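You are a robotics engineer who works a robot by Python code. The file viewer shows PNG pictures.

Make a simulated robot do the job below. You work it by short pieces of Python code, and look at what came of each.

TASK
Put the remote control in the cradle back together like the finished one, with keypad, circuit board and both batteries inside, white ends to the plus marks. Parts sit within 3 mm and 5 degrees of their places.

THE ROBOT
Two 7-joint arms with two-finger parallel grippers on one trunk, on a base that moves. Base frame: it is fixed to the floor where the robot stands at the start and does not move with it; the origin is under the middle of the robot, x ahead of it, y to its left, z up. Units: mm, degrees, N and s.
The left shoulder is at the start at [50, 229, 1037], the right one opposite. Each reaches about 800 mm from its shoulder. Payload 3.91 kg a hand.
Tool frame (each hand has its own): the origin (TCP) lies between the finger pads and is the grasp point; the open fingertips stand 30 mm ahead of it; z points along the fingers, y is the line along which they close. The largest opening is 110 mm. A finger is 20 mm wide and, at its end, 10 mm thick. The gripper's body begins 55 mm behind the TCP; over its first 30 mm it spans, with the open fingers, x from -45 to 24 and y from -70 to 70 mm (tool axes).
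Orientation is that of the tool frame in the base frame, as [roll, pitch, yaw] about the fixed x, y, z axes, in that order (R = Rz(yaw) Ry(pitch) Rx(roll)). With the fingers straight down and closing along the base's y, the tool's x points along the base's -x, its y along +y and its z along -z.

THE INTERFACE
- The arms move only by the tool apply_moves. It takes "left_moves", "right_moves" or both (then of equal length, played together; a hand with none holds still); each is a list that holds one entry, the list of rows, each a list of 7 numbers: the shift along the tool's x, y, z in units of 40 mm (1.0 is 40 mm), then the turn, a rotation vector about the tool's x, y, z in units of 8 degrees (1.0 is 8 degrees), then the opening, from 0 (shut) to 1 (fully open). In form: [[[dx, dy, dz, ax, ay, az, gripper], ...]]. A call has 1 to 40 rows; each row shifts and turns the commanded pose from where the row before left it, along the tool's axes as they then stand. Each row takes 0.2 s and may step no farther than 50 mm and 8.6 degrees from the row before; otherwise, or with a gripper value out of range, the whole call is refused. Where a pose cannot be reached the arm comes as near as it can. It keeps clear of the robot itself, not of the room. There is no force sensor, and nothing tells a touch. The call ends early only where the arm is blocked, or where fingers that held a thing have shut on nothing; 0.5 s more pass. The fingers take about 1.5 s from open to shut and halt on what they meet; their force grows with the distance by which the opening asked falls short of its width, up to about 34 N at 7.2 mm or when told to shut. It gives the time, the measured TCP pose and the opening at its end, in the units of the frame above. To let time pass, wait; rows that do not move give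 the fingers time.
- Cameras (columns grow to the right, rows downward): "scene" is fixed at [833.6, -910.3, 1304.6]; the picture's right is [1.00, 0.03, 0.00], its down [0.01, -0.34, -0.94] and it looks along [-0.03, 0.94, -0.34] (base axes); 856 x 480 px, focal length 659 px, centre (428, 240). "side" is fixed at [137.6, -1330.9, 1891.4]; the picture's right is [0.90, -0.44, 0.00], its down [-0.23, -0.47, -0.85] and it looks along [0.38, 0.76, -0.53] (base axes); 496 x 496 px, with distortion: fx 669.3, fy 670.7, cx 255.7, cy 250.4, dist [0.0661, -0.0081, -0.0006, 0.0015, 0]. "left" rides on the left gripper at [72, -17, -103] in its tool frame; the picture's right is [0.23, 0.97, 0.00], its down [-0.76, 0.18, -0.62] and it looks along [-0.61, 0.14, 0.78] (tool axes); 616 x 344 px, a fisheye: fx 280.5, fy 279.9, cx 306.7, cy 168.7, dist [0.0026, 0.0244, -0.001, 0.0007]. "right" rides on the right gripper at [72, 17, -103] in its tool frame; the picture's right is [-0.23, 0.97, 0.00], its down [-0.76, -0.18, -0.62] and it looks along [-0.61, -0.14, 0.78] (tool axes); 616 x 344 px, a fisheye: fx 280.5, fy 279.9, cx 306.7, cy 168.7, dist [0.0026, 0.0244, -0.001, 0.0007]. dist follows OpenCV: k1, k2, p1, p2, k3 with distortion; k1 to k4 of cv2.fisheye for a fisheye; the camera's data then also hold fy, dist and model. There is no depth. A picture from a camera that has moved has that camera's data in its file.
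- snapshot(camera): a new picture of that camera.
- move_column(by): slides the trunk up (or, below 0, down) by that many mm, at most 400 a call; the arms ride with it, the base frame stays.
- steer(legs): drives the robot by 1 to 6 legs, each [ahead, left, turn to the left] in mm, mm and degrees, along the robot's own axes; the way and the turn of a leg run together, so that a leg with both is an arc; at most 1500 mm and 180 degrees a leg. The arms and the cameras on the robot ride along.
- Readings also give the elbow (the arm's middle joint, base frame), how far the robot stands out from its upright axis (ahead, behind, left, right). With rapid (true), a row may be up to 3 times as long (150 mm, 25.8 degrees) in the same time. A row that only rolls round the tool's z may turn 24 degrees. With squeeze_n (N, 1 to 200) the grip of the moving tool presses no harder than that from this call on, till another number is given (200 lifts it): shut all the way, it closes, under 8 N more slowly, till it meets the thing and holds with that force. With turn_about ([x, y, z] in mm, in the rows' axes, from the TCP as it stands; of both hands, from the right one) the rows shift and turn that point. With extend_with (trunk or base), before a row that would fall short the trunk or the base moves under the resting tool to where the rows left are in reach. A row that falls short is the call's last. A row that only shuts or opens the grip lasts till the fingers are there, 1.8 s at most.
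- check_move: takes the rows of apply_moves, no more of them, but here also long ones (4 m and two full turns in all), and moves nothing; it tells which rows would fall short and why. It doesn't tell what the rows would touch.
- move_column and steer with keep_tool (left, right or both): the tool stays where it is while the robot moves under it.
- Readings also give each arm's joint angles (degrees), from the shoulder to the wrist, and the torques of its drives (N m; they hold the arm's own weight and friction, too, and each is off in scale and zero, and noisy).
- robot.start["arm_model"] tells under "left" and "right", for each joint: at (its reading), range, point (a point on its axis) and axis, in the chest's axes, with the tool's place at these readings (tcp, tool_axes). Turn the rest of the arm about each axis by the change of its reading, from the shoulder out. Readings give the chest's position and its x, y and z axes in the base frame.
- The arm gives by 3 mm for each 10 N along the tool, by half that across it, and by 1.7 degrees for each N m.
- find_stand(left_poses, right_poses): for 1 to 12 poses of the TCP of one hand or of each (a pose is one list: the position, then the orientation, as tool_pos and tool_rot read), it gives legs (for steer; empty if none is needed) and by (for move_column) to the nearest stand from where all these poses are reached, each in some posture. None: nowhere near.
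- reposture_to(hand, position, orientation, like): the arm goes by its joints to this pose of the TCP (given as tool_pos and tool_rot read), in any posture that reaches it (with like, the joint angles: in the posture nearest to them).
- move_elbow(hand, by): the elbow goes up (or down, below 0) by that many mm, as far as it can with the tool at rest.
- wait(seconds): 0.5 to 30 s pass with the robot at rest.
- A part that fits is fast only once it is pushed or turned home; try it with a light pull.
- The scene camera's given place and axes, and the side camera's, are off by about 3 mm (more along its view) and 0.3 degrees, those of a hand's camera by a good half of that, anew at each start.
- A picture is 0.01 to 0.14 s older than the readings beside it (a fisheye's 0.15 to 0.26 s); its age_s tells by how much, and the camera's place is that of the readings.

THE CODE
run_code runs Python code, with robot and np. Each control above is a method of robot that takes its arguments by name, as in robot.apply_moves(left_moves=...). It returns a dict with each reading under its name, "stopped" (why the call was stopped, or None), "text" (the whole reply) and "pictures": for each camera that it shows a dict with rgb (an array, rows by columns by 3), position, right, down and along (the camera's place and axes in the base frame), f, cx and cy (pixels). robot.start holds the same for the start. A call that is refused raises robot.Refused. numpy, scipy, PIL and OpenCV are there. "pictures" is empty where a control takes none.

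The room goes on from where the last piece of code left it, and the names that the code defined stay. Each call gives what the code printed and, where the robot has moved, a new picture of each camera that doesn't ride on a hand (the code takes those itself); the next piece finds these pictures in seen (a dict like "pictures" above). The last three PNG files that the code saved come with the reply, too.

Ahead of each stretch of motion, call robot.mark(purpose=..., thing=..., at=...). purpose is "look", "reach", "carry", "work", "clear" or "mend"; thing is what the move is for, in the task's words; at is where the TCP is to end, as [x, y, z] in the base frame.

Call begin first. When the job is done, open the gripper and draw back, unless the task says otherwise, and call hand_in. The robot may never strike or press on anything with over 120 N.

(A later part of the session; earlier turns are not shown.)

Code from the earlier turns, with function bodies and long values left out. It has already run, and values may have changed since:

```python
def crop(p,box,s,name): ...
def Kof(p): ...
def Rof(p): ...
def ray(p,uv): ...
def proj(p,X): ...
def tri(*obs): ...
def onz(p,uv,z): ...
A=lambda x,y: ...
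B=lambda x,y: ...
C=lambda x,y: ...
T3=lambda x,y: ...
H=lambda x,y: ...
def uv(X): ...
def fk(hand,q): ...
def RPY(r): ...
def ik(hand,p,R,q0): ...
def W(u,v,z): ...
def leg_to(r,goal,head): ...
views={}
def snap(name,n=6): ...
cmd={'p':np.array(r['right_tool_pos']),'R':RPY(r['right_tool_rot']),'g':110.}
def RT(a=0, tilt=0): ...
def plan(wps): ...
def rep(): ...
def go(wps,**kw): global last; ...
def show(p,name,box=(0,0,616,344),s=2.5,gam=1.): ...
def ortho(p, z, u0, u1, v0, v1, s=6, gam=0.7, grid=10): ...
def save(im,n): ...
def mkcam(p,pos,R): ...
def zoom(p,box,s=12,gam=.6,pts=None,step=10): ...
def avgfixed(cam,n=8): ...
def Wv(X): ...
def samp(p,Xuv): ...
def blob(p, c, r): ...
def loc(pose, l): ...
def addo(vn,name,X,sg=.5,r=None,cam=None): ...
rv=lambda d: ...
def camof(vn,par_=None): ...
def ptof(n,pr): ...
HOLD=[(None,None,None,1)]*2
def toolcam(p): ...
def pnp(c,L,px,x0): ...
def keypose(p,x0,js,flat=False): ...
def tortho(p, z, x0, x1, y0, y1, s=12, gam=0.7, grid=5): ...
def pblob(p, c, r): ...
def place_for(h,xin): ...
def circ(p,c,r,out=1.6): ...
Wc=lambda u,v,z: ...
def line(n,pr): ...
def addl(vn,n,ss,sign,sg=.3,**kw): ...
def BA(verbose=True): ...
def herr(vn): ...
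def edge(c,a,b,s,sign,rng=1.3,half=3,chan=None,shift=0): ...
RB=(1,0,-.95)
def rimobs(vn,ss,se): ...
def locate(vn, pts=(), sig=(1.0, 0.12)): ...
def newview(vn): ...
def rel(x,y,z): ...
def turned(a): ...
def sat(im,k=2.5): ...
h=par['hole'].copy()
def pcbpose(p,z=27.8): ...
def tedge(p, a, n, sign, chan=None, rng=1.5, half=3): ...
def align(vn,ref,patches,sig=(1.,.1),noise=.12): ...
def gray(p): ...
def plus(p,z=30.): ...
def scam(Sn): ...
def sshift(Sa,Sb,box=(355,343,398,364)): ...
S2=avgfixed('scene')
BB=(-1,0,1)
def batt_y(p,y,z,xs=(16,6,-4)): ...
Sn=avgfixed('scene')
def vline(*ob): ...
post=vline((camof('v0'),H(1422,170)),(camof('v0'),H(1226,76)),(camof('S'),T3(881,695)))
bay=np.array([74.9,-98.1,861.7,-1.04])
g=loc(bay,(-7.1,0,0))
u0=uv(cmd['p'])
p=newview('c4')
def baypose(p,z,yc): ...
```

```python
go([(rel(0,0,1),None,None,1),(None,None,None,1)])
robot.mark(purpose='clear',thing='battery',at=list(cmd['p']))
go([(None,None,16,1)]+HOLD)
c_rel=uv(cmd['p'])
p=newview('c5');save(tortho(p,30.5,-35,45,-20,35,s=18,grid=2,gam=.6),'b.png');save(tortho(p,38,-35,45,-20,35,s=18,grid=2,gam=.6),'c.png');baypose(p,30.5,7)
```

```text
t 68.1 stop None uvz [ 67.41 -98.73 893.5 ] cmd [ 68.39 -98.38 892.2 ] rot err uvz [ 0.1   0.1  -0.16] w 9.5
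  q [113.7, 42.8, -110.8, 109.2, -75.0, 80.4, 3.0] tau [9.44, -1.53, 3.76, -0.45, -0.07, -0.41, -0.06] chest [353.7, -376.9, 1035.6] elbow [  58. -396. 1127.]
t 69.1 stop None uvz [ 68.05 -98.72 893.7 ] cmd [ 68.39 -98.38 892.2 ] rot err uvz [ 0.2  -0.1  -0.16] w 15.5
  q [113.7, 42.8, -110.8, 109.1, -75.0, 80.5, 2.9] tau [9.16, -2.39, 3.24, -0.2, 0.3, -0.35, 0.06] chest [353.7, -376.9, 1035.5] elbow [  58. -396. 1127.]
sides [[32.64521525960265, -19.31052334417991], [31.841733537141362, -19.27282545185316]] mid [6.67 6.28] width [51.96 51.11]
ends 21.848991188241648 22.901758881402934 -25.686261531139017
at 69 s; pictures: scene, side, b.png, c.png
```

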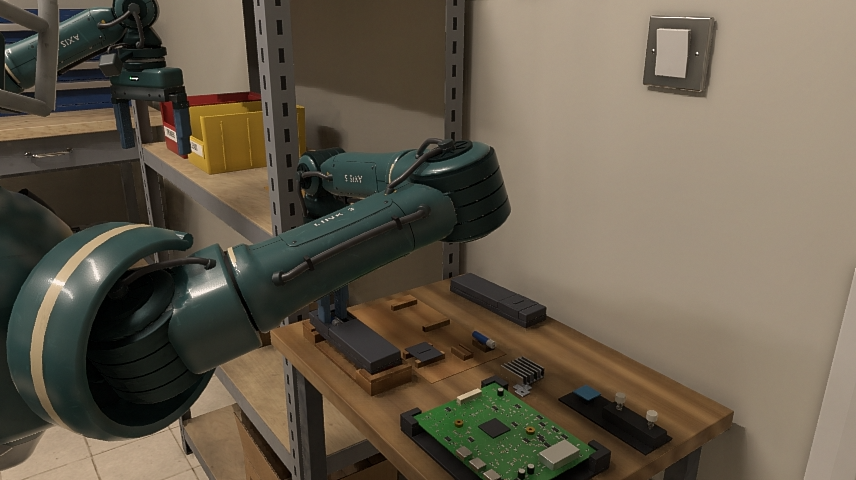

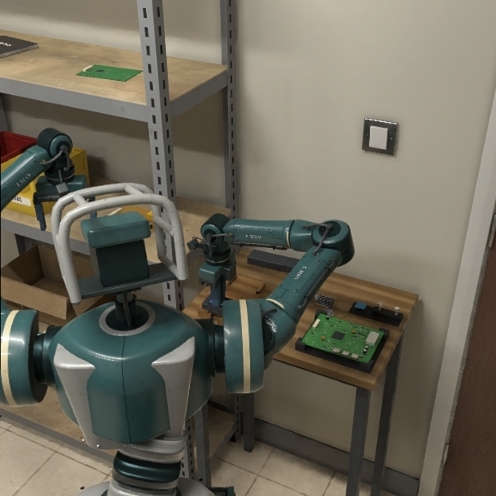

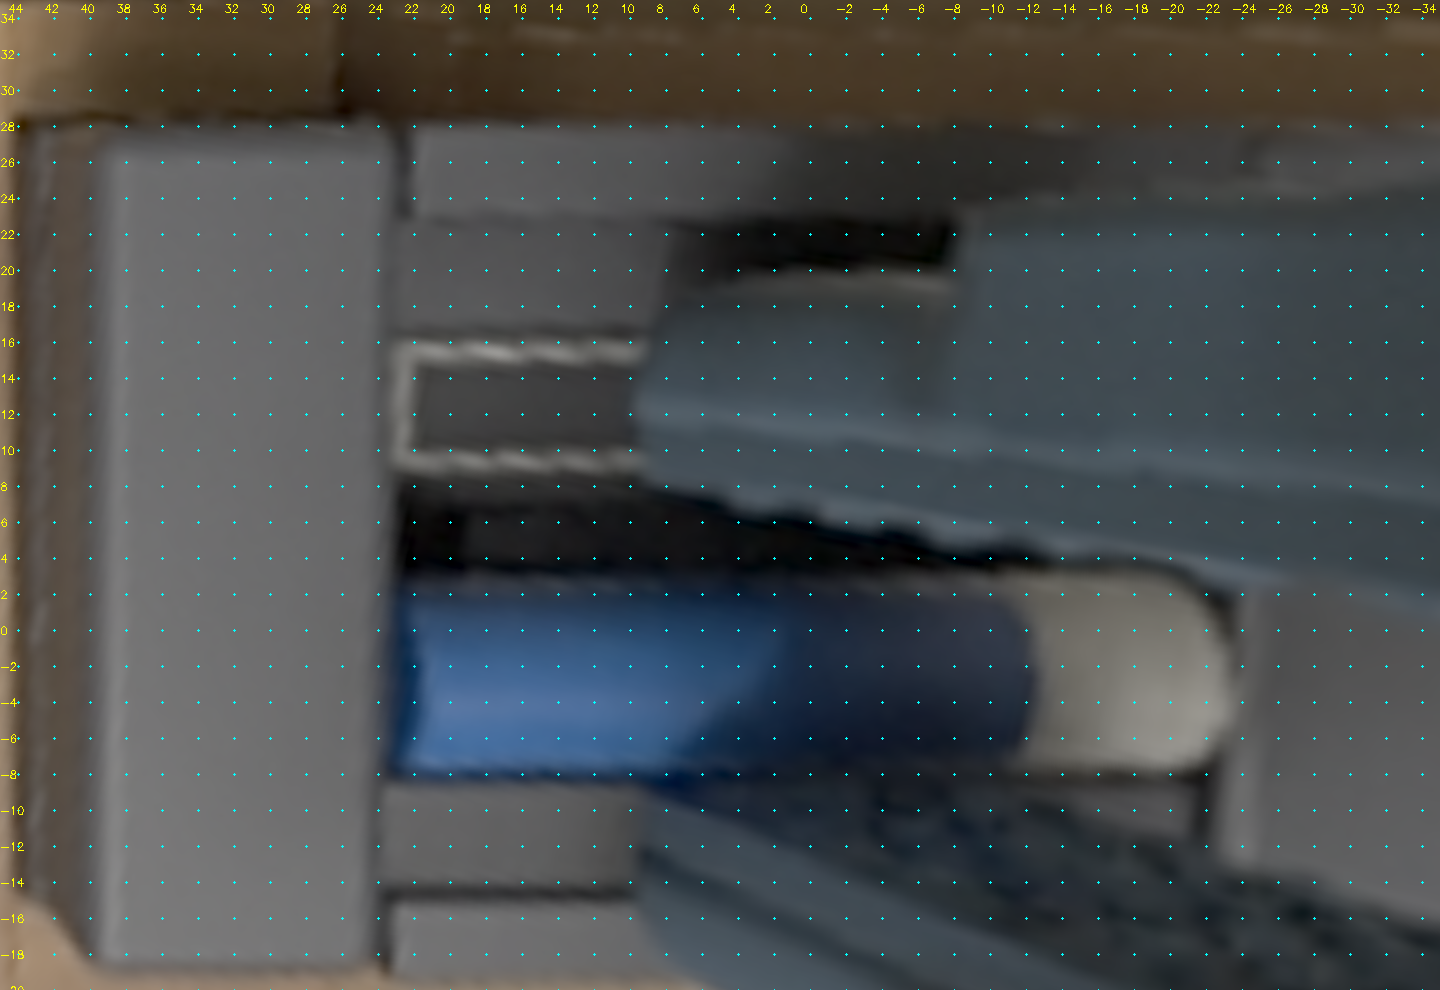

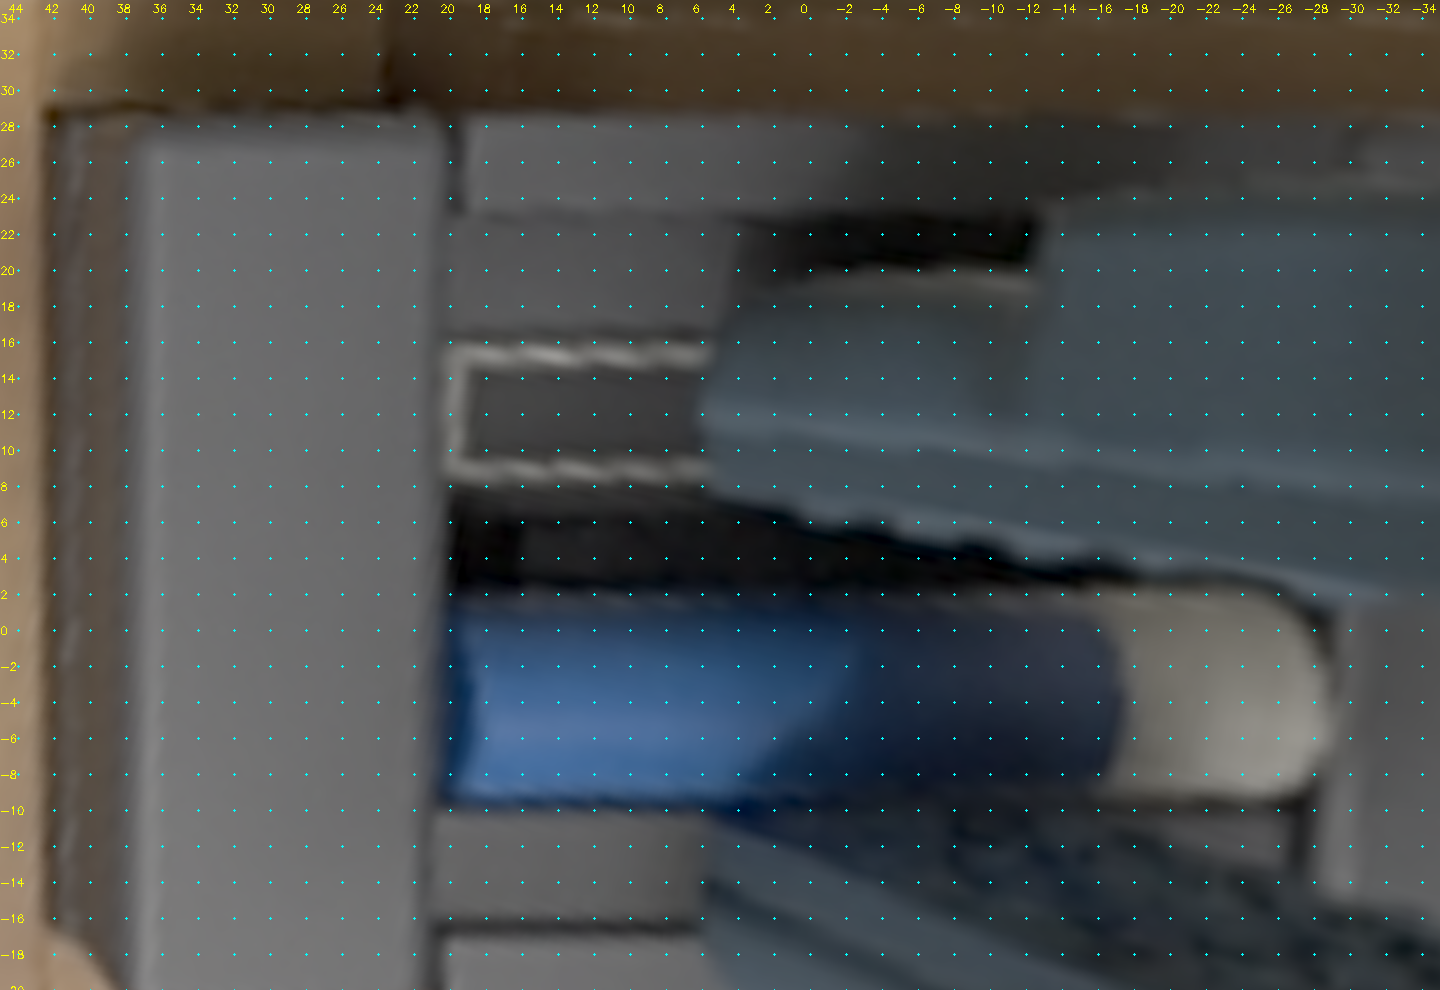

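```python
robot.mark(purpose='work',thing='battery',at=list(rel(-3,5,1.5)))
go([(rel(0,0,-2.5),None,None,1.3),(rel(-1,1,-8),None,None,3)]+HOLD)
p=newview('c6');baypose(p,37.5,6);save(tortho(p,37.8,-35,45,-20,35,s=18,grid=2,gam=.6),'b.png')
Sn=avgfixed('scene');print(sshift(S2,Sn));save(zoom(Sn,(300,295,380,355),s=16,gam=.5),'c.png')
```

```text
t 70.4 stop None uvz [  69.86 -100.14  899.  ] cmd [ 69.38 -99.4  900.2 ] rot err uvz [ 0.2  -0.   -0.26] w 15.9
  q [114.2, 43.2, -110.3, 109.0, -74.4, 81.3, 2.6] tau [11.76, -1.11, 4.53, -0.5, 0.01, -0.07, 0.02] chest [353.8, -376.8, 1035.5] elbow [  56. -400. 1128.]
sides [[27.97979280907821, -19.995198308586716], [31.840842218752854, -19.596268379178195]] mid [3.99 6.12] width [47.97 51.44]
ends 23.963180980383303 23.85910372804415 -21.67630040989836
(array([-0.53,  0.14]), 0.963)
at 70 s; pictures: scene, side, b.png, c.png
```

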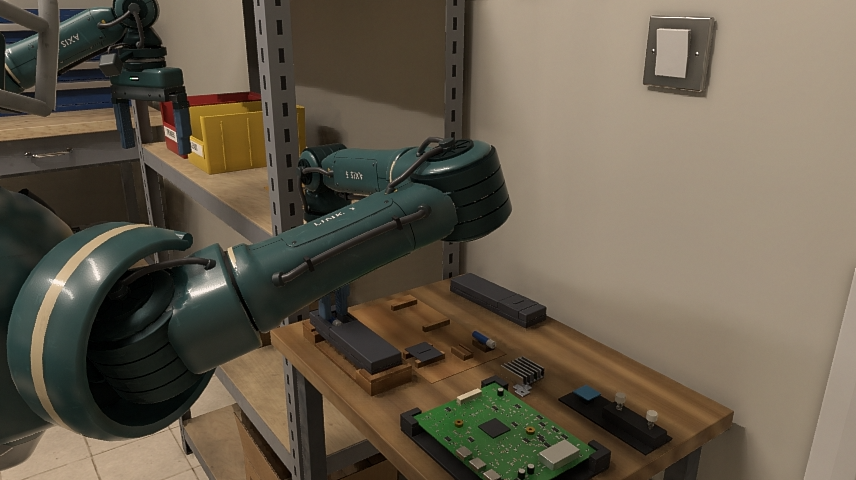

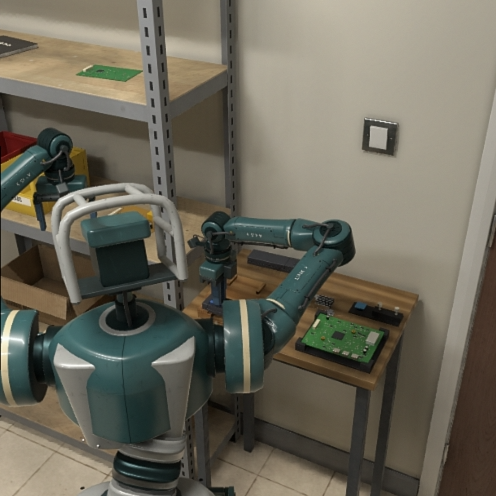

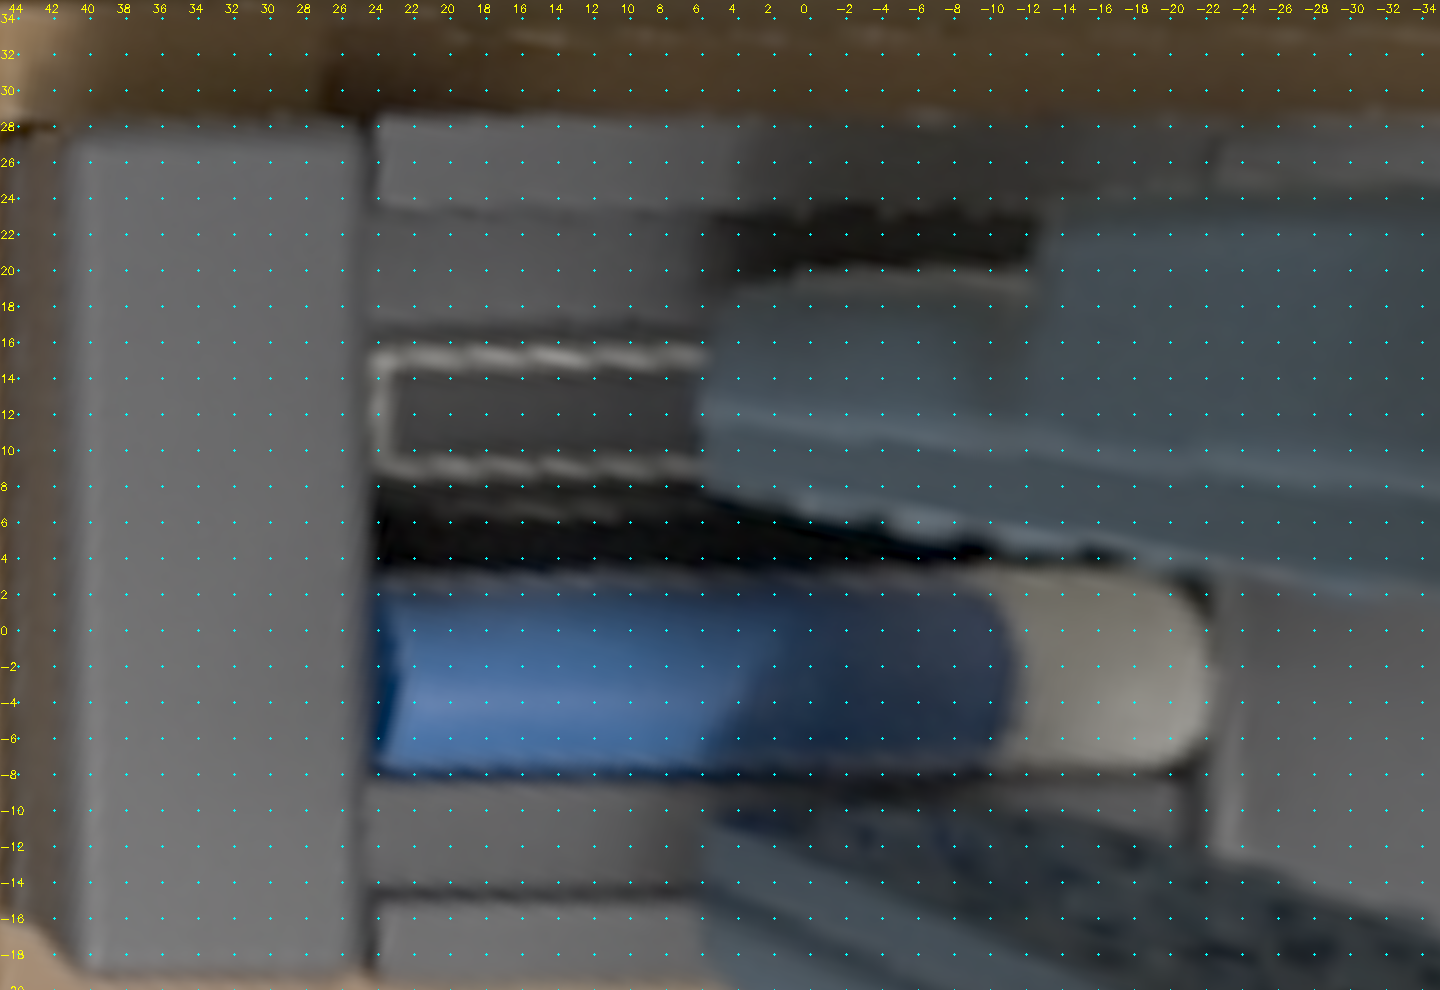

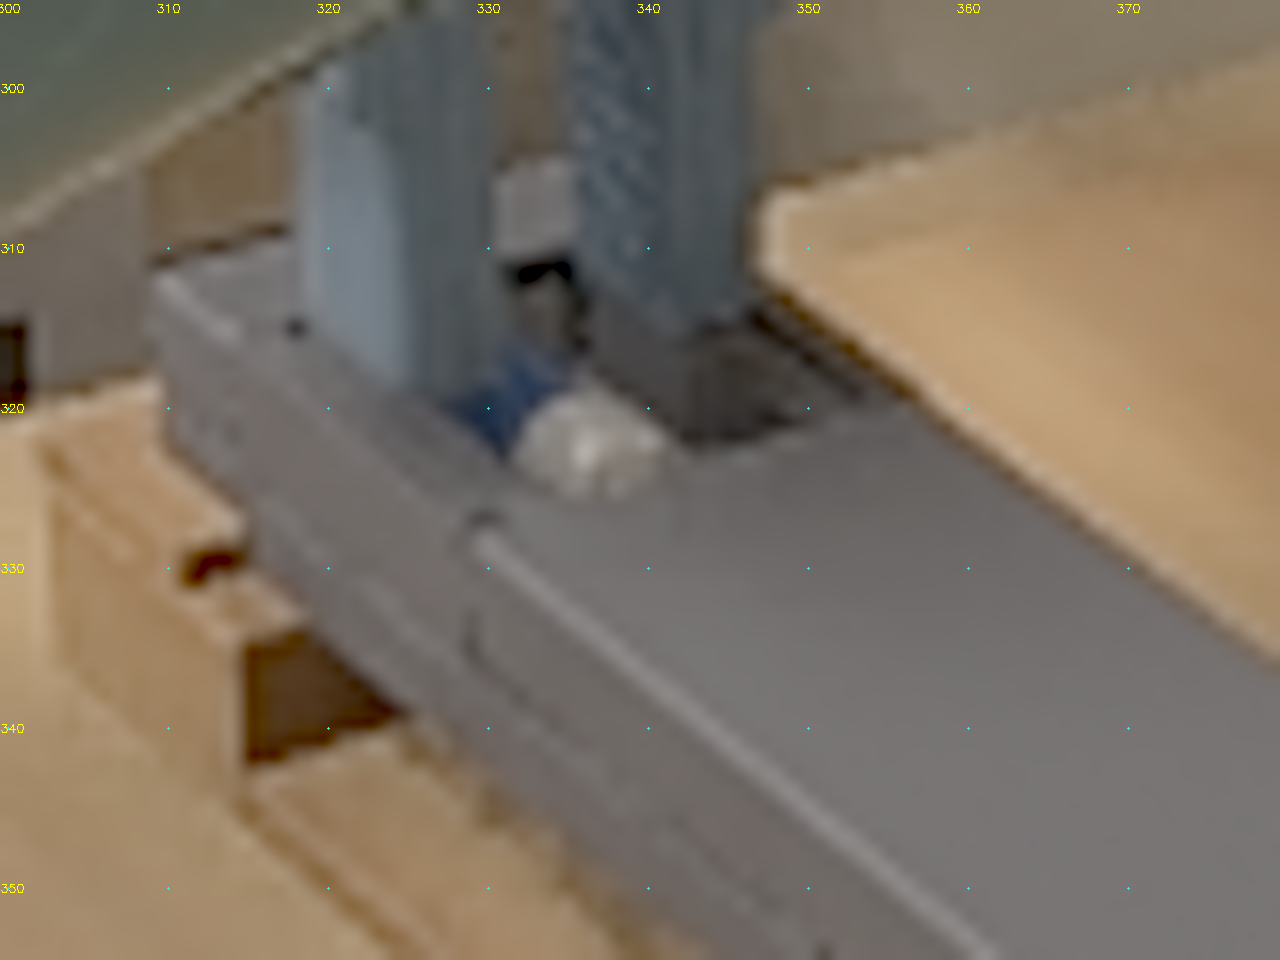

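```python
# bay frame: origin mid-bay at the shell's top
bayw=np.array([*loc(h,(-.6,49.7,0))[:2],862.6,h[3]]);Sc=scam(Sn)
def cyl(h1,h2,y=-7.1):
    x1=22.8+.364*h1-1;a1=np.array([y,x1,h1-5.25]);d=np.array([0,-np.sqrt(43.1**2-(h2-h1)**2),h2-h1])/43.1;n=np.array([0,d[2],-d[1]])
    an=np.linspace(-.3,np.pi+.3,14)
    return np.vstack([a1+d*s+5.25*(np.outer(np.cos(an),[1,0,0])+np.outer(np.sin(an),n)) for s in(0,16,32.8,43.1)])
fr=proj(Sc,Wv(loc(bayw,[(y,x,0) for y in(-24,-19,-7,7,19,24) for x in(-23,23)])))
ims=[zoom(Sn,(315,303,360,333),s=16,gam=.5,pts=np.vstack([fr,proj(Sc,Wv(loc(bayw,cyl(h1,2.9+.53*h1))))])) for h1 in(-2,0,2,4)]
save(np.vstack([np.hstack(ims[:2]),np.hstack(ims[2:])]),'a.png')
save(zoom(views['c6'],(255,60,365,170),s=11,gam=.5),'b.png')
save(zoom(views['S'],(610,360,670,398),s=22,gam=.4),'c.png')
```

```text
at 70 s; pictures: a.png, b.png, c.png
```

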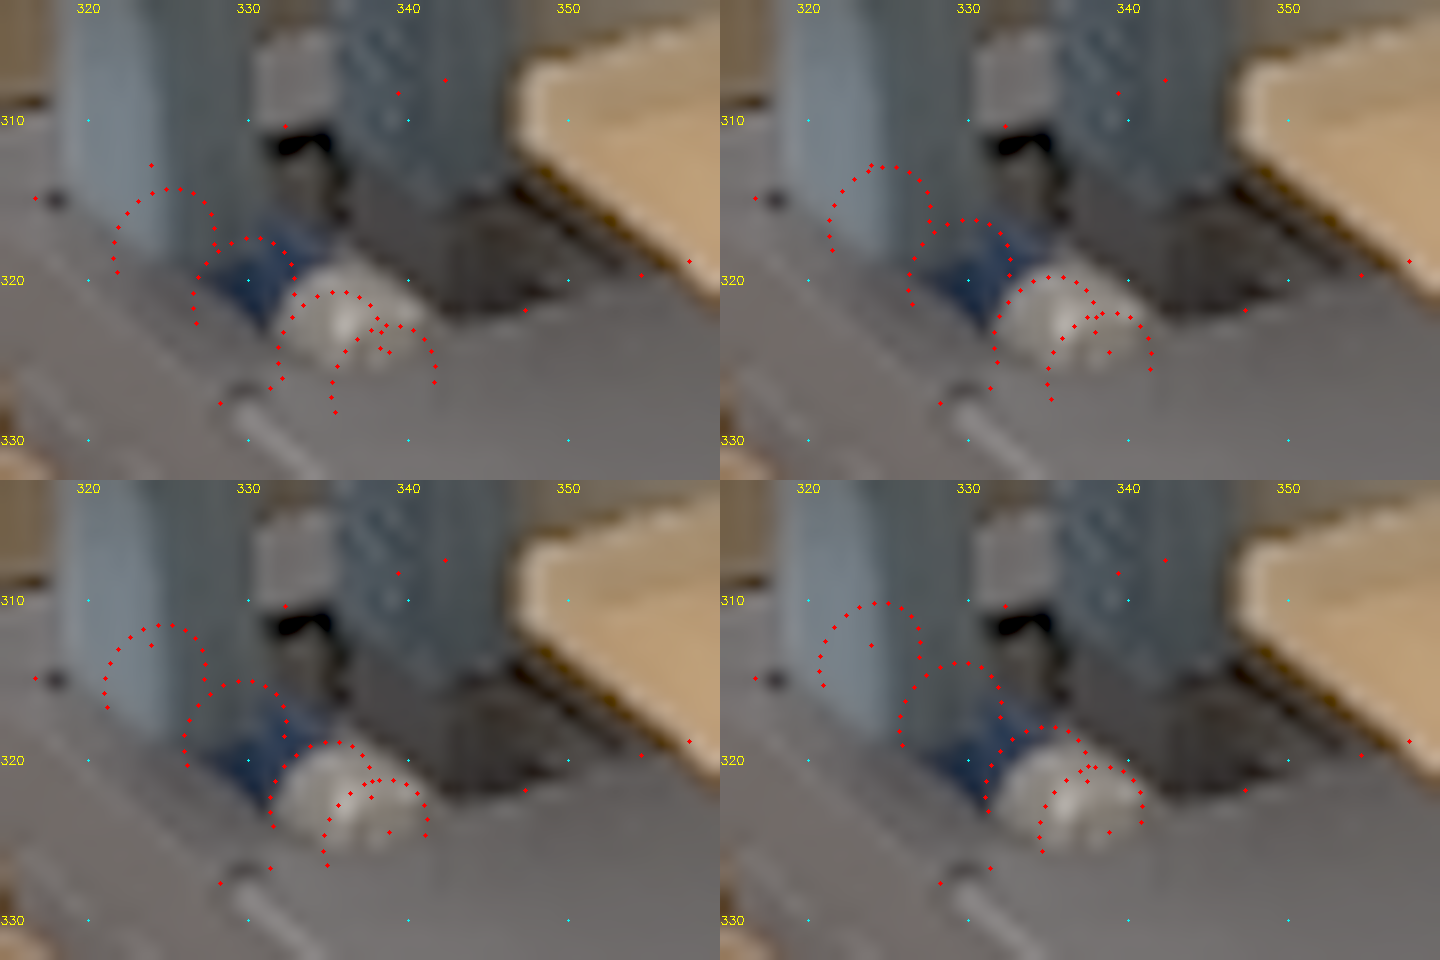

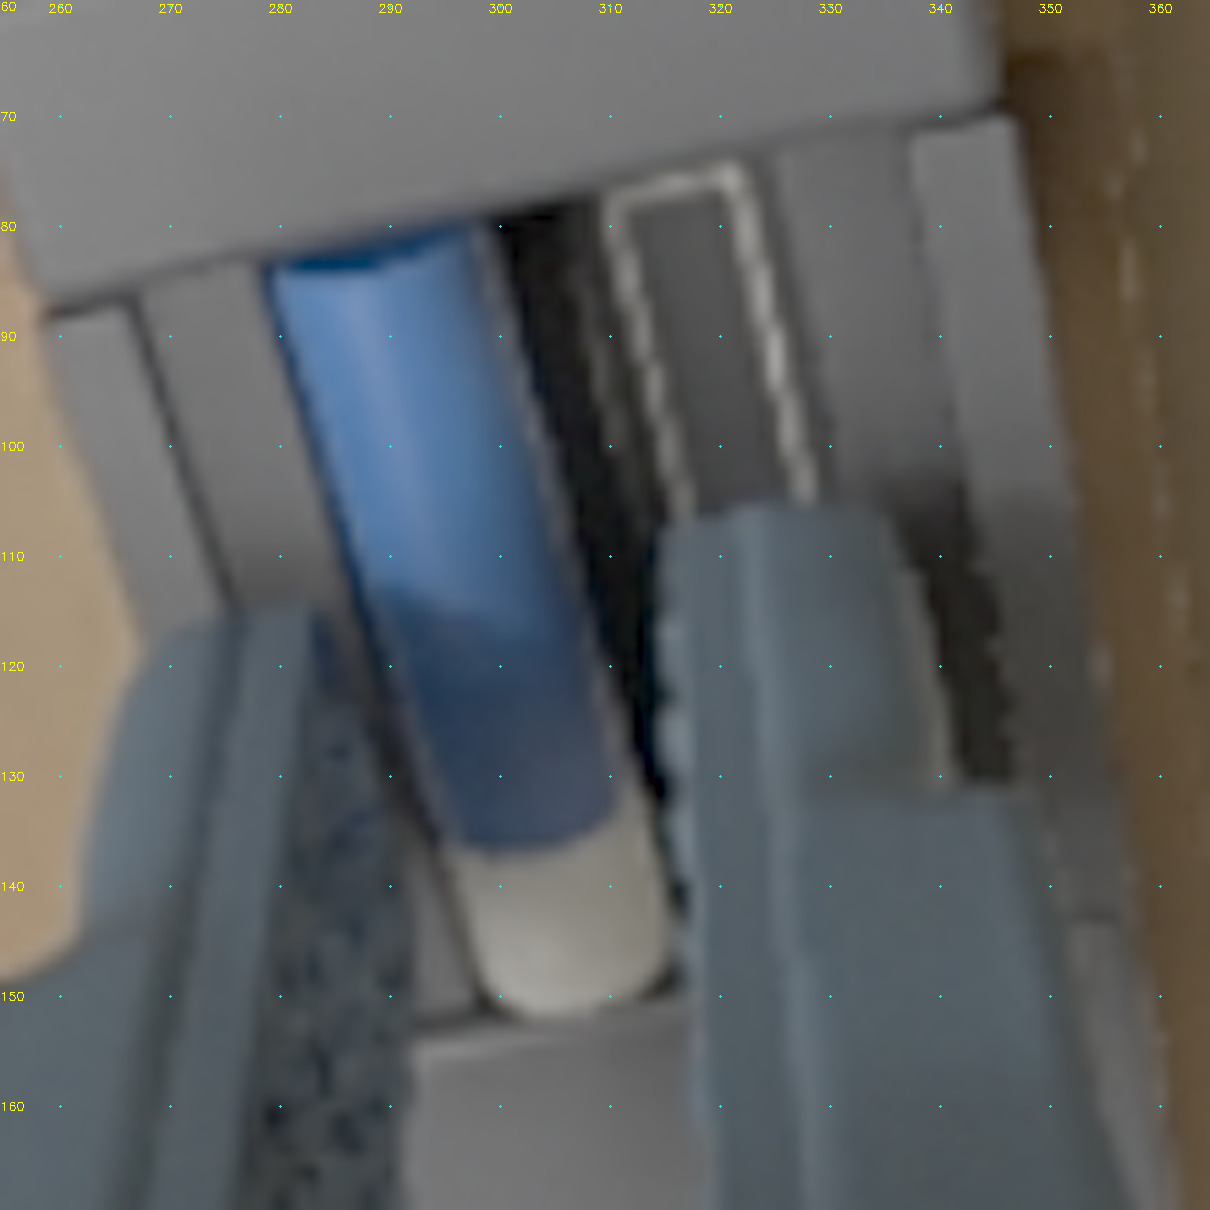

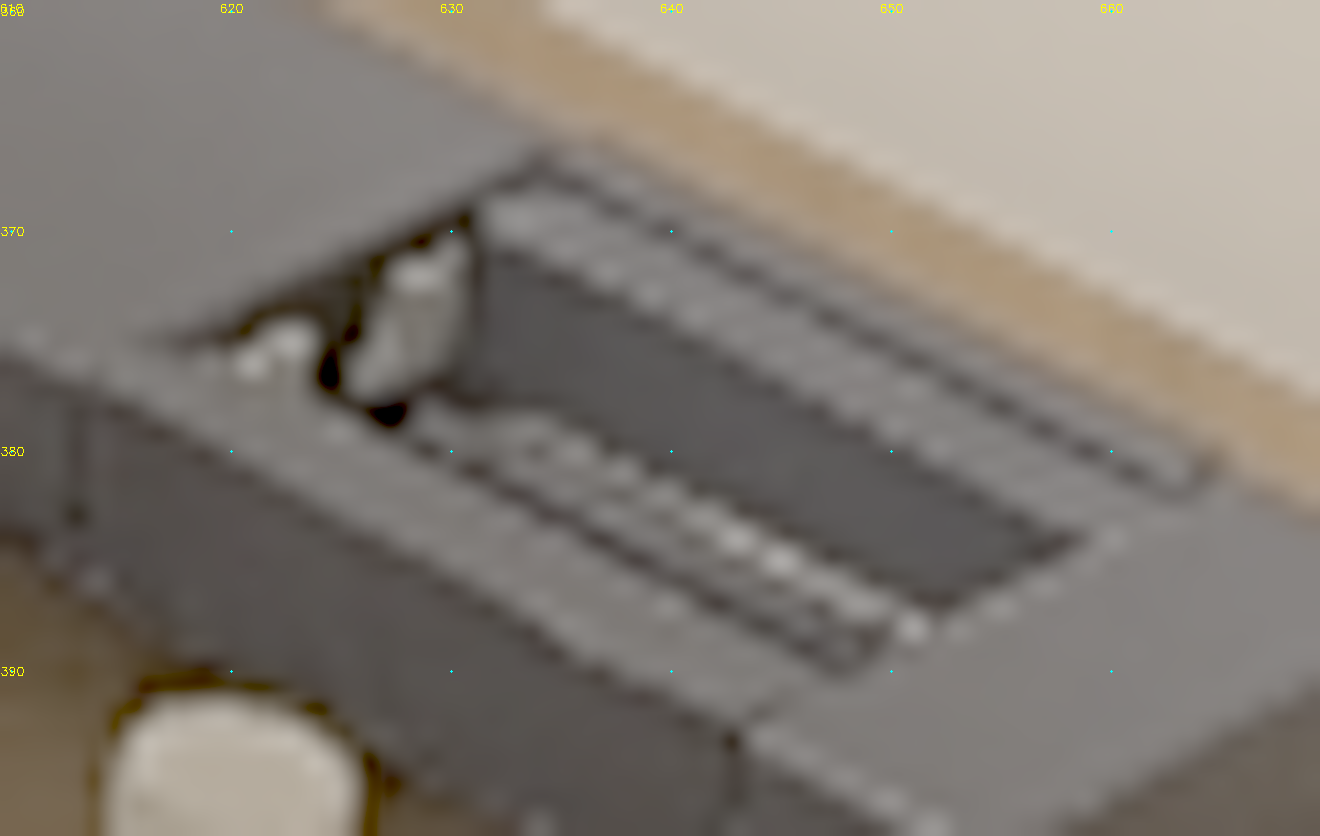

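```python
pp=rel(1,2.4,0)
go([(pp,None,0,.8),(None,None,0,1),(np.r_[pp[:2],897.5],None,None,2),(np.r_[pp[:2],887],None,None,1.5)]+HOLD,squeeze_n=10)
p=newview('c7');baypose(p,28,2);save(tortho(p,28,-35,45,-26,30,s=18,grid=2,gam=.6),'b.png')
Sn=avgfixed('scene');save(zoom(Sn,(300,295,380,355),s=16,gam=.5),'c.png')
```

```text
t 74.2 stop None uvz [ 70.74 -98.03 889.9 ] cmd [ 71.79 -98.44 887.  ] rot err uvz [ 0.3  -0.11 -0.26] w 0.0
  q [112.9, 42.9, -110.7, 108.6, -75.6, 80.3, 2.6] tau [8.21, -2.26, 2.94, -1.19, -0.06, -0.37, -0.09] chest [353.5, -377.2, 1035.5] elbow [  61. -398. 1123.]
sides [[25.774241484480047, -21.817331649119406], [25.86003969292145, -21.342633880480854]] mid [1.98 2.26] width [47.59 47.2 ]
ends 22.685648801617162 22.56763654013815 -23.43335720292313
at 74 s; pictures: scene, side, b.png, c.png
```

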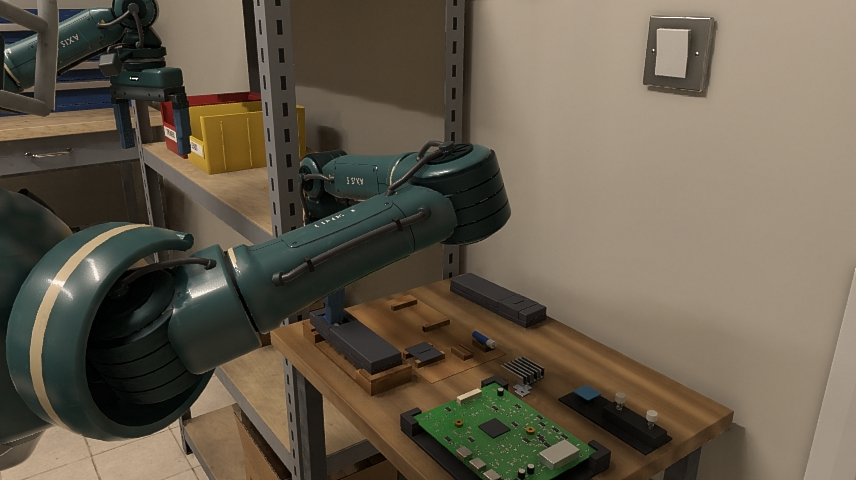

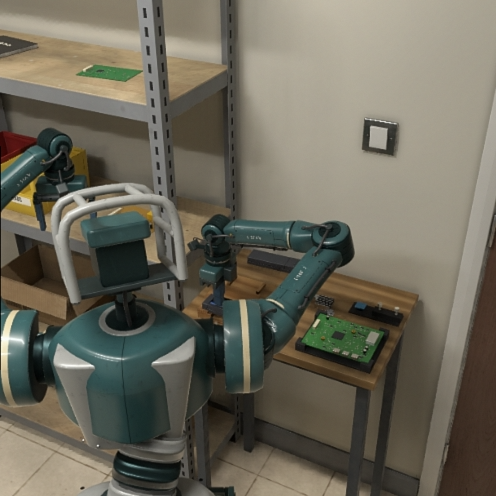

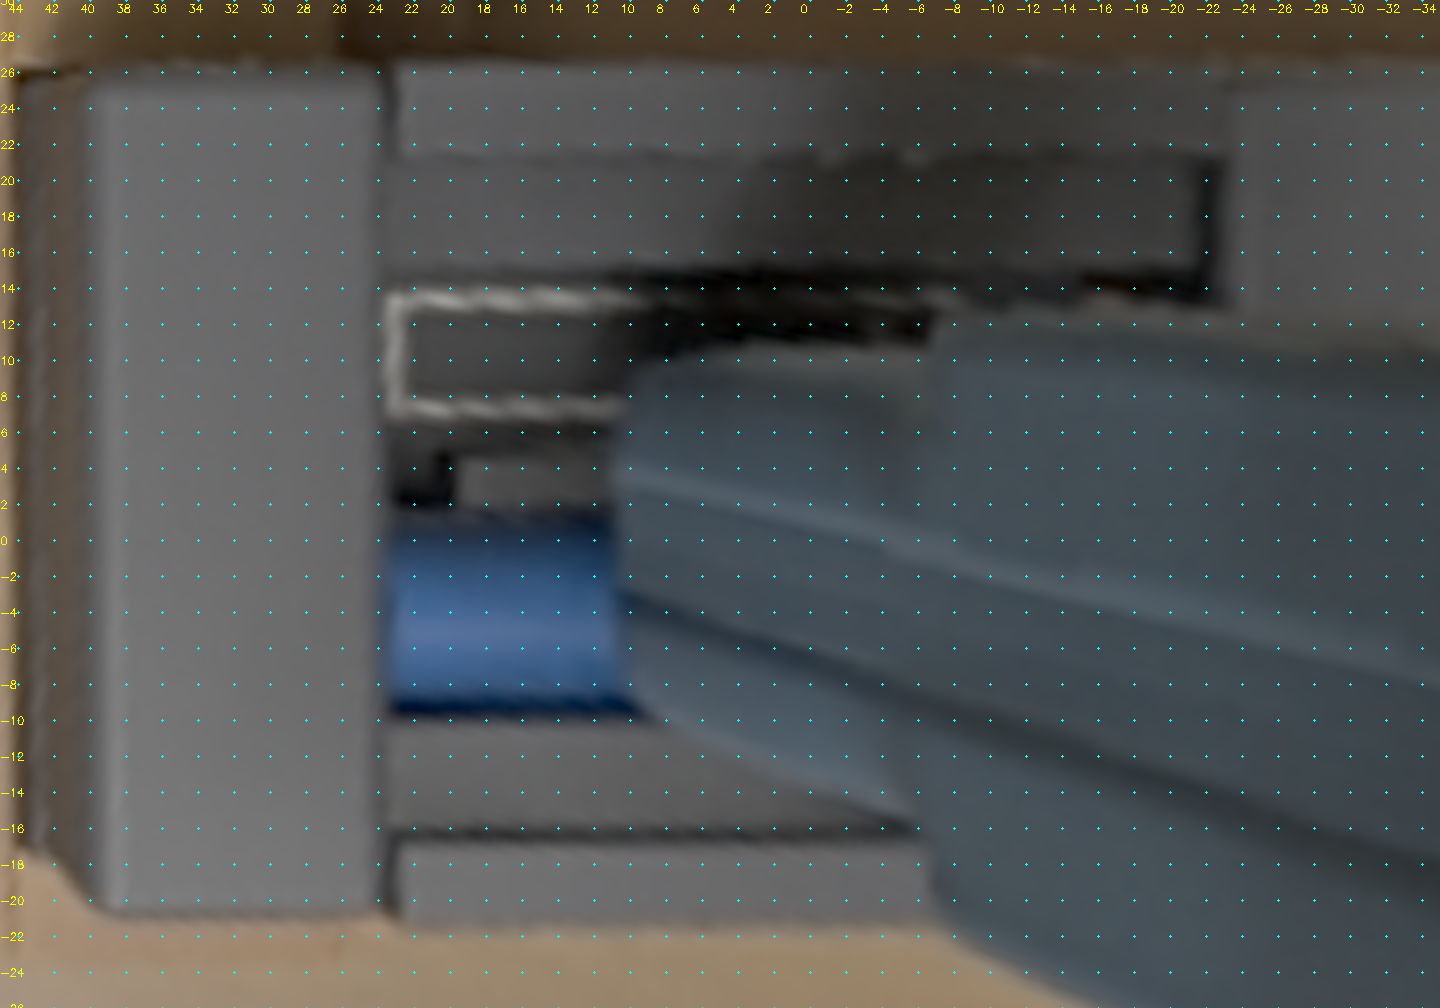

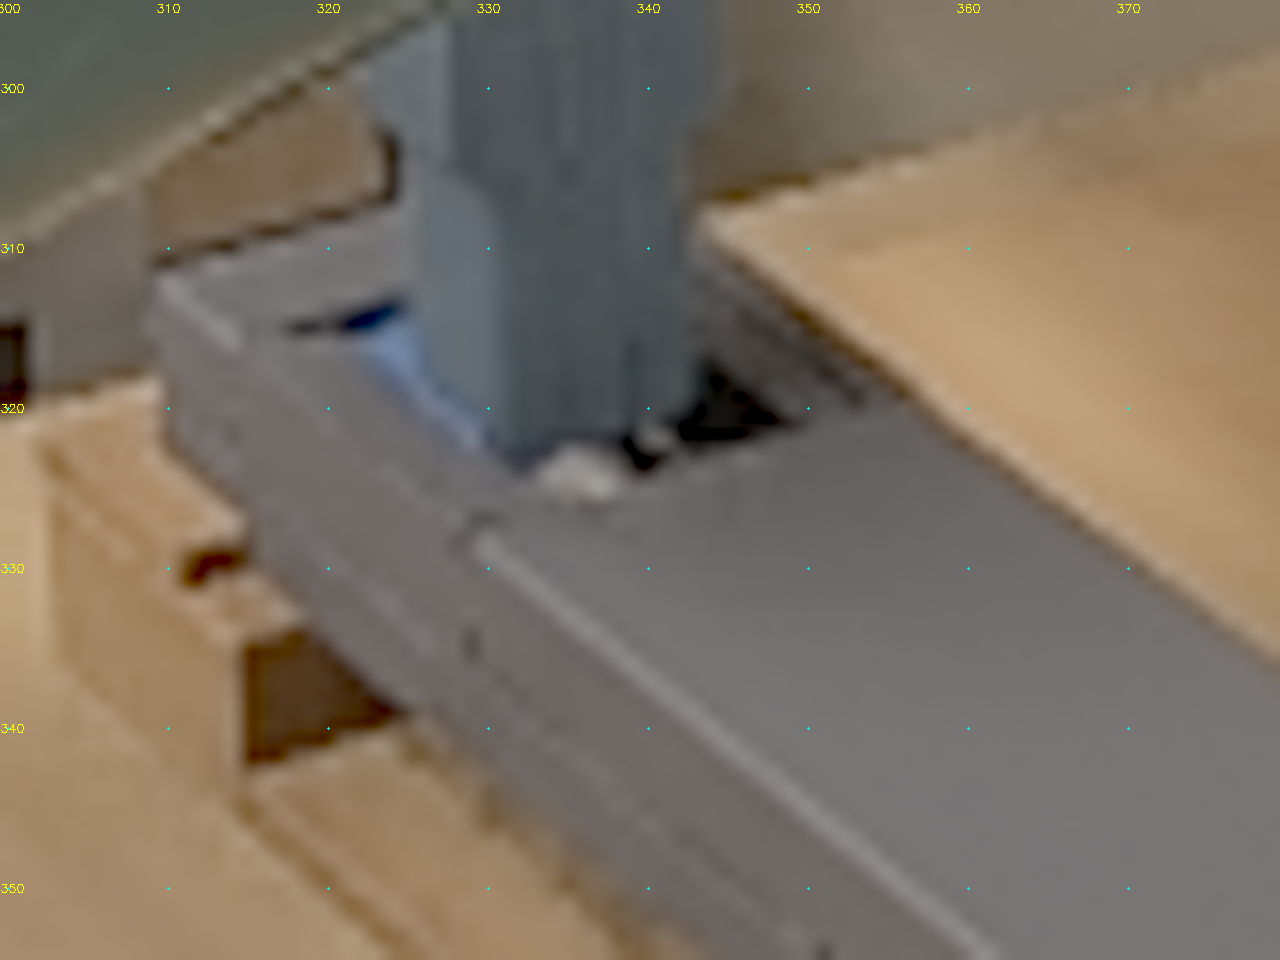

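```python
go([(np.r_[pp[:2],885],None,None,2),(None,None,None,1)])
robot.mark(purpose='reach',thing='battery',at=list(W(242.5,-236.5,860.6)))
go([(np.r_[pp[:2],900],None,None,7.5),(W(95,-118,906),None,8,20),(W(165,-175,901),RT(-.9),16,30),(W(237,-232,884),RT(-.7),20,30),(W(242.5,-236.5,873),None,20,6)]+HOLD)
p=newview('d1');save(tortho(p,40.3,-35,35,-20,20,s=20,grid=2),'b.png')
Sn=avgfixed('scene');save(zoom(Sn,(300,295,380,355),s=16,gam=.5),'c.png');show(p,'a.png',gam=.6)
```

```text
t 74.7 stop None uvz [ 70.66 -97.97 889.8 ] cmd [ 71.79 -98.44 885.  ] rot err uvz [ 0.3  -0.11 -0.26] w 0.0
  q [112.9, 42.9, -110.7, 108.6, -75.7, 80.3, 2.6] tau [6.39, -1.9, 2.01, -0.14, -0.04, -0.66, 0.0] chest [353.8, -378.8, 1037.1] elbow [  61. -398. 1123.]
t 78.2 stop None uvz [ 243.25 -236.36  872.2 ] cmd [ 242.5 -236.5  873. ] rot err uvz [-0.  -0.1  0.2] w 19.0
  q [109.4, 56.4, -114.3, 82.2, -78.4, 83.7, -36.6] tau [11.72, -1.93, 4.05, -1.23, 0.0, 0.03, -0.11] chest [355.4, -376.7, 1035.6] elbow [  46. -466. 1092.]
at 78 s; pictures: scene, side, b.png, c.png, a.png
```

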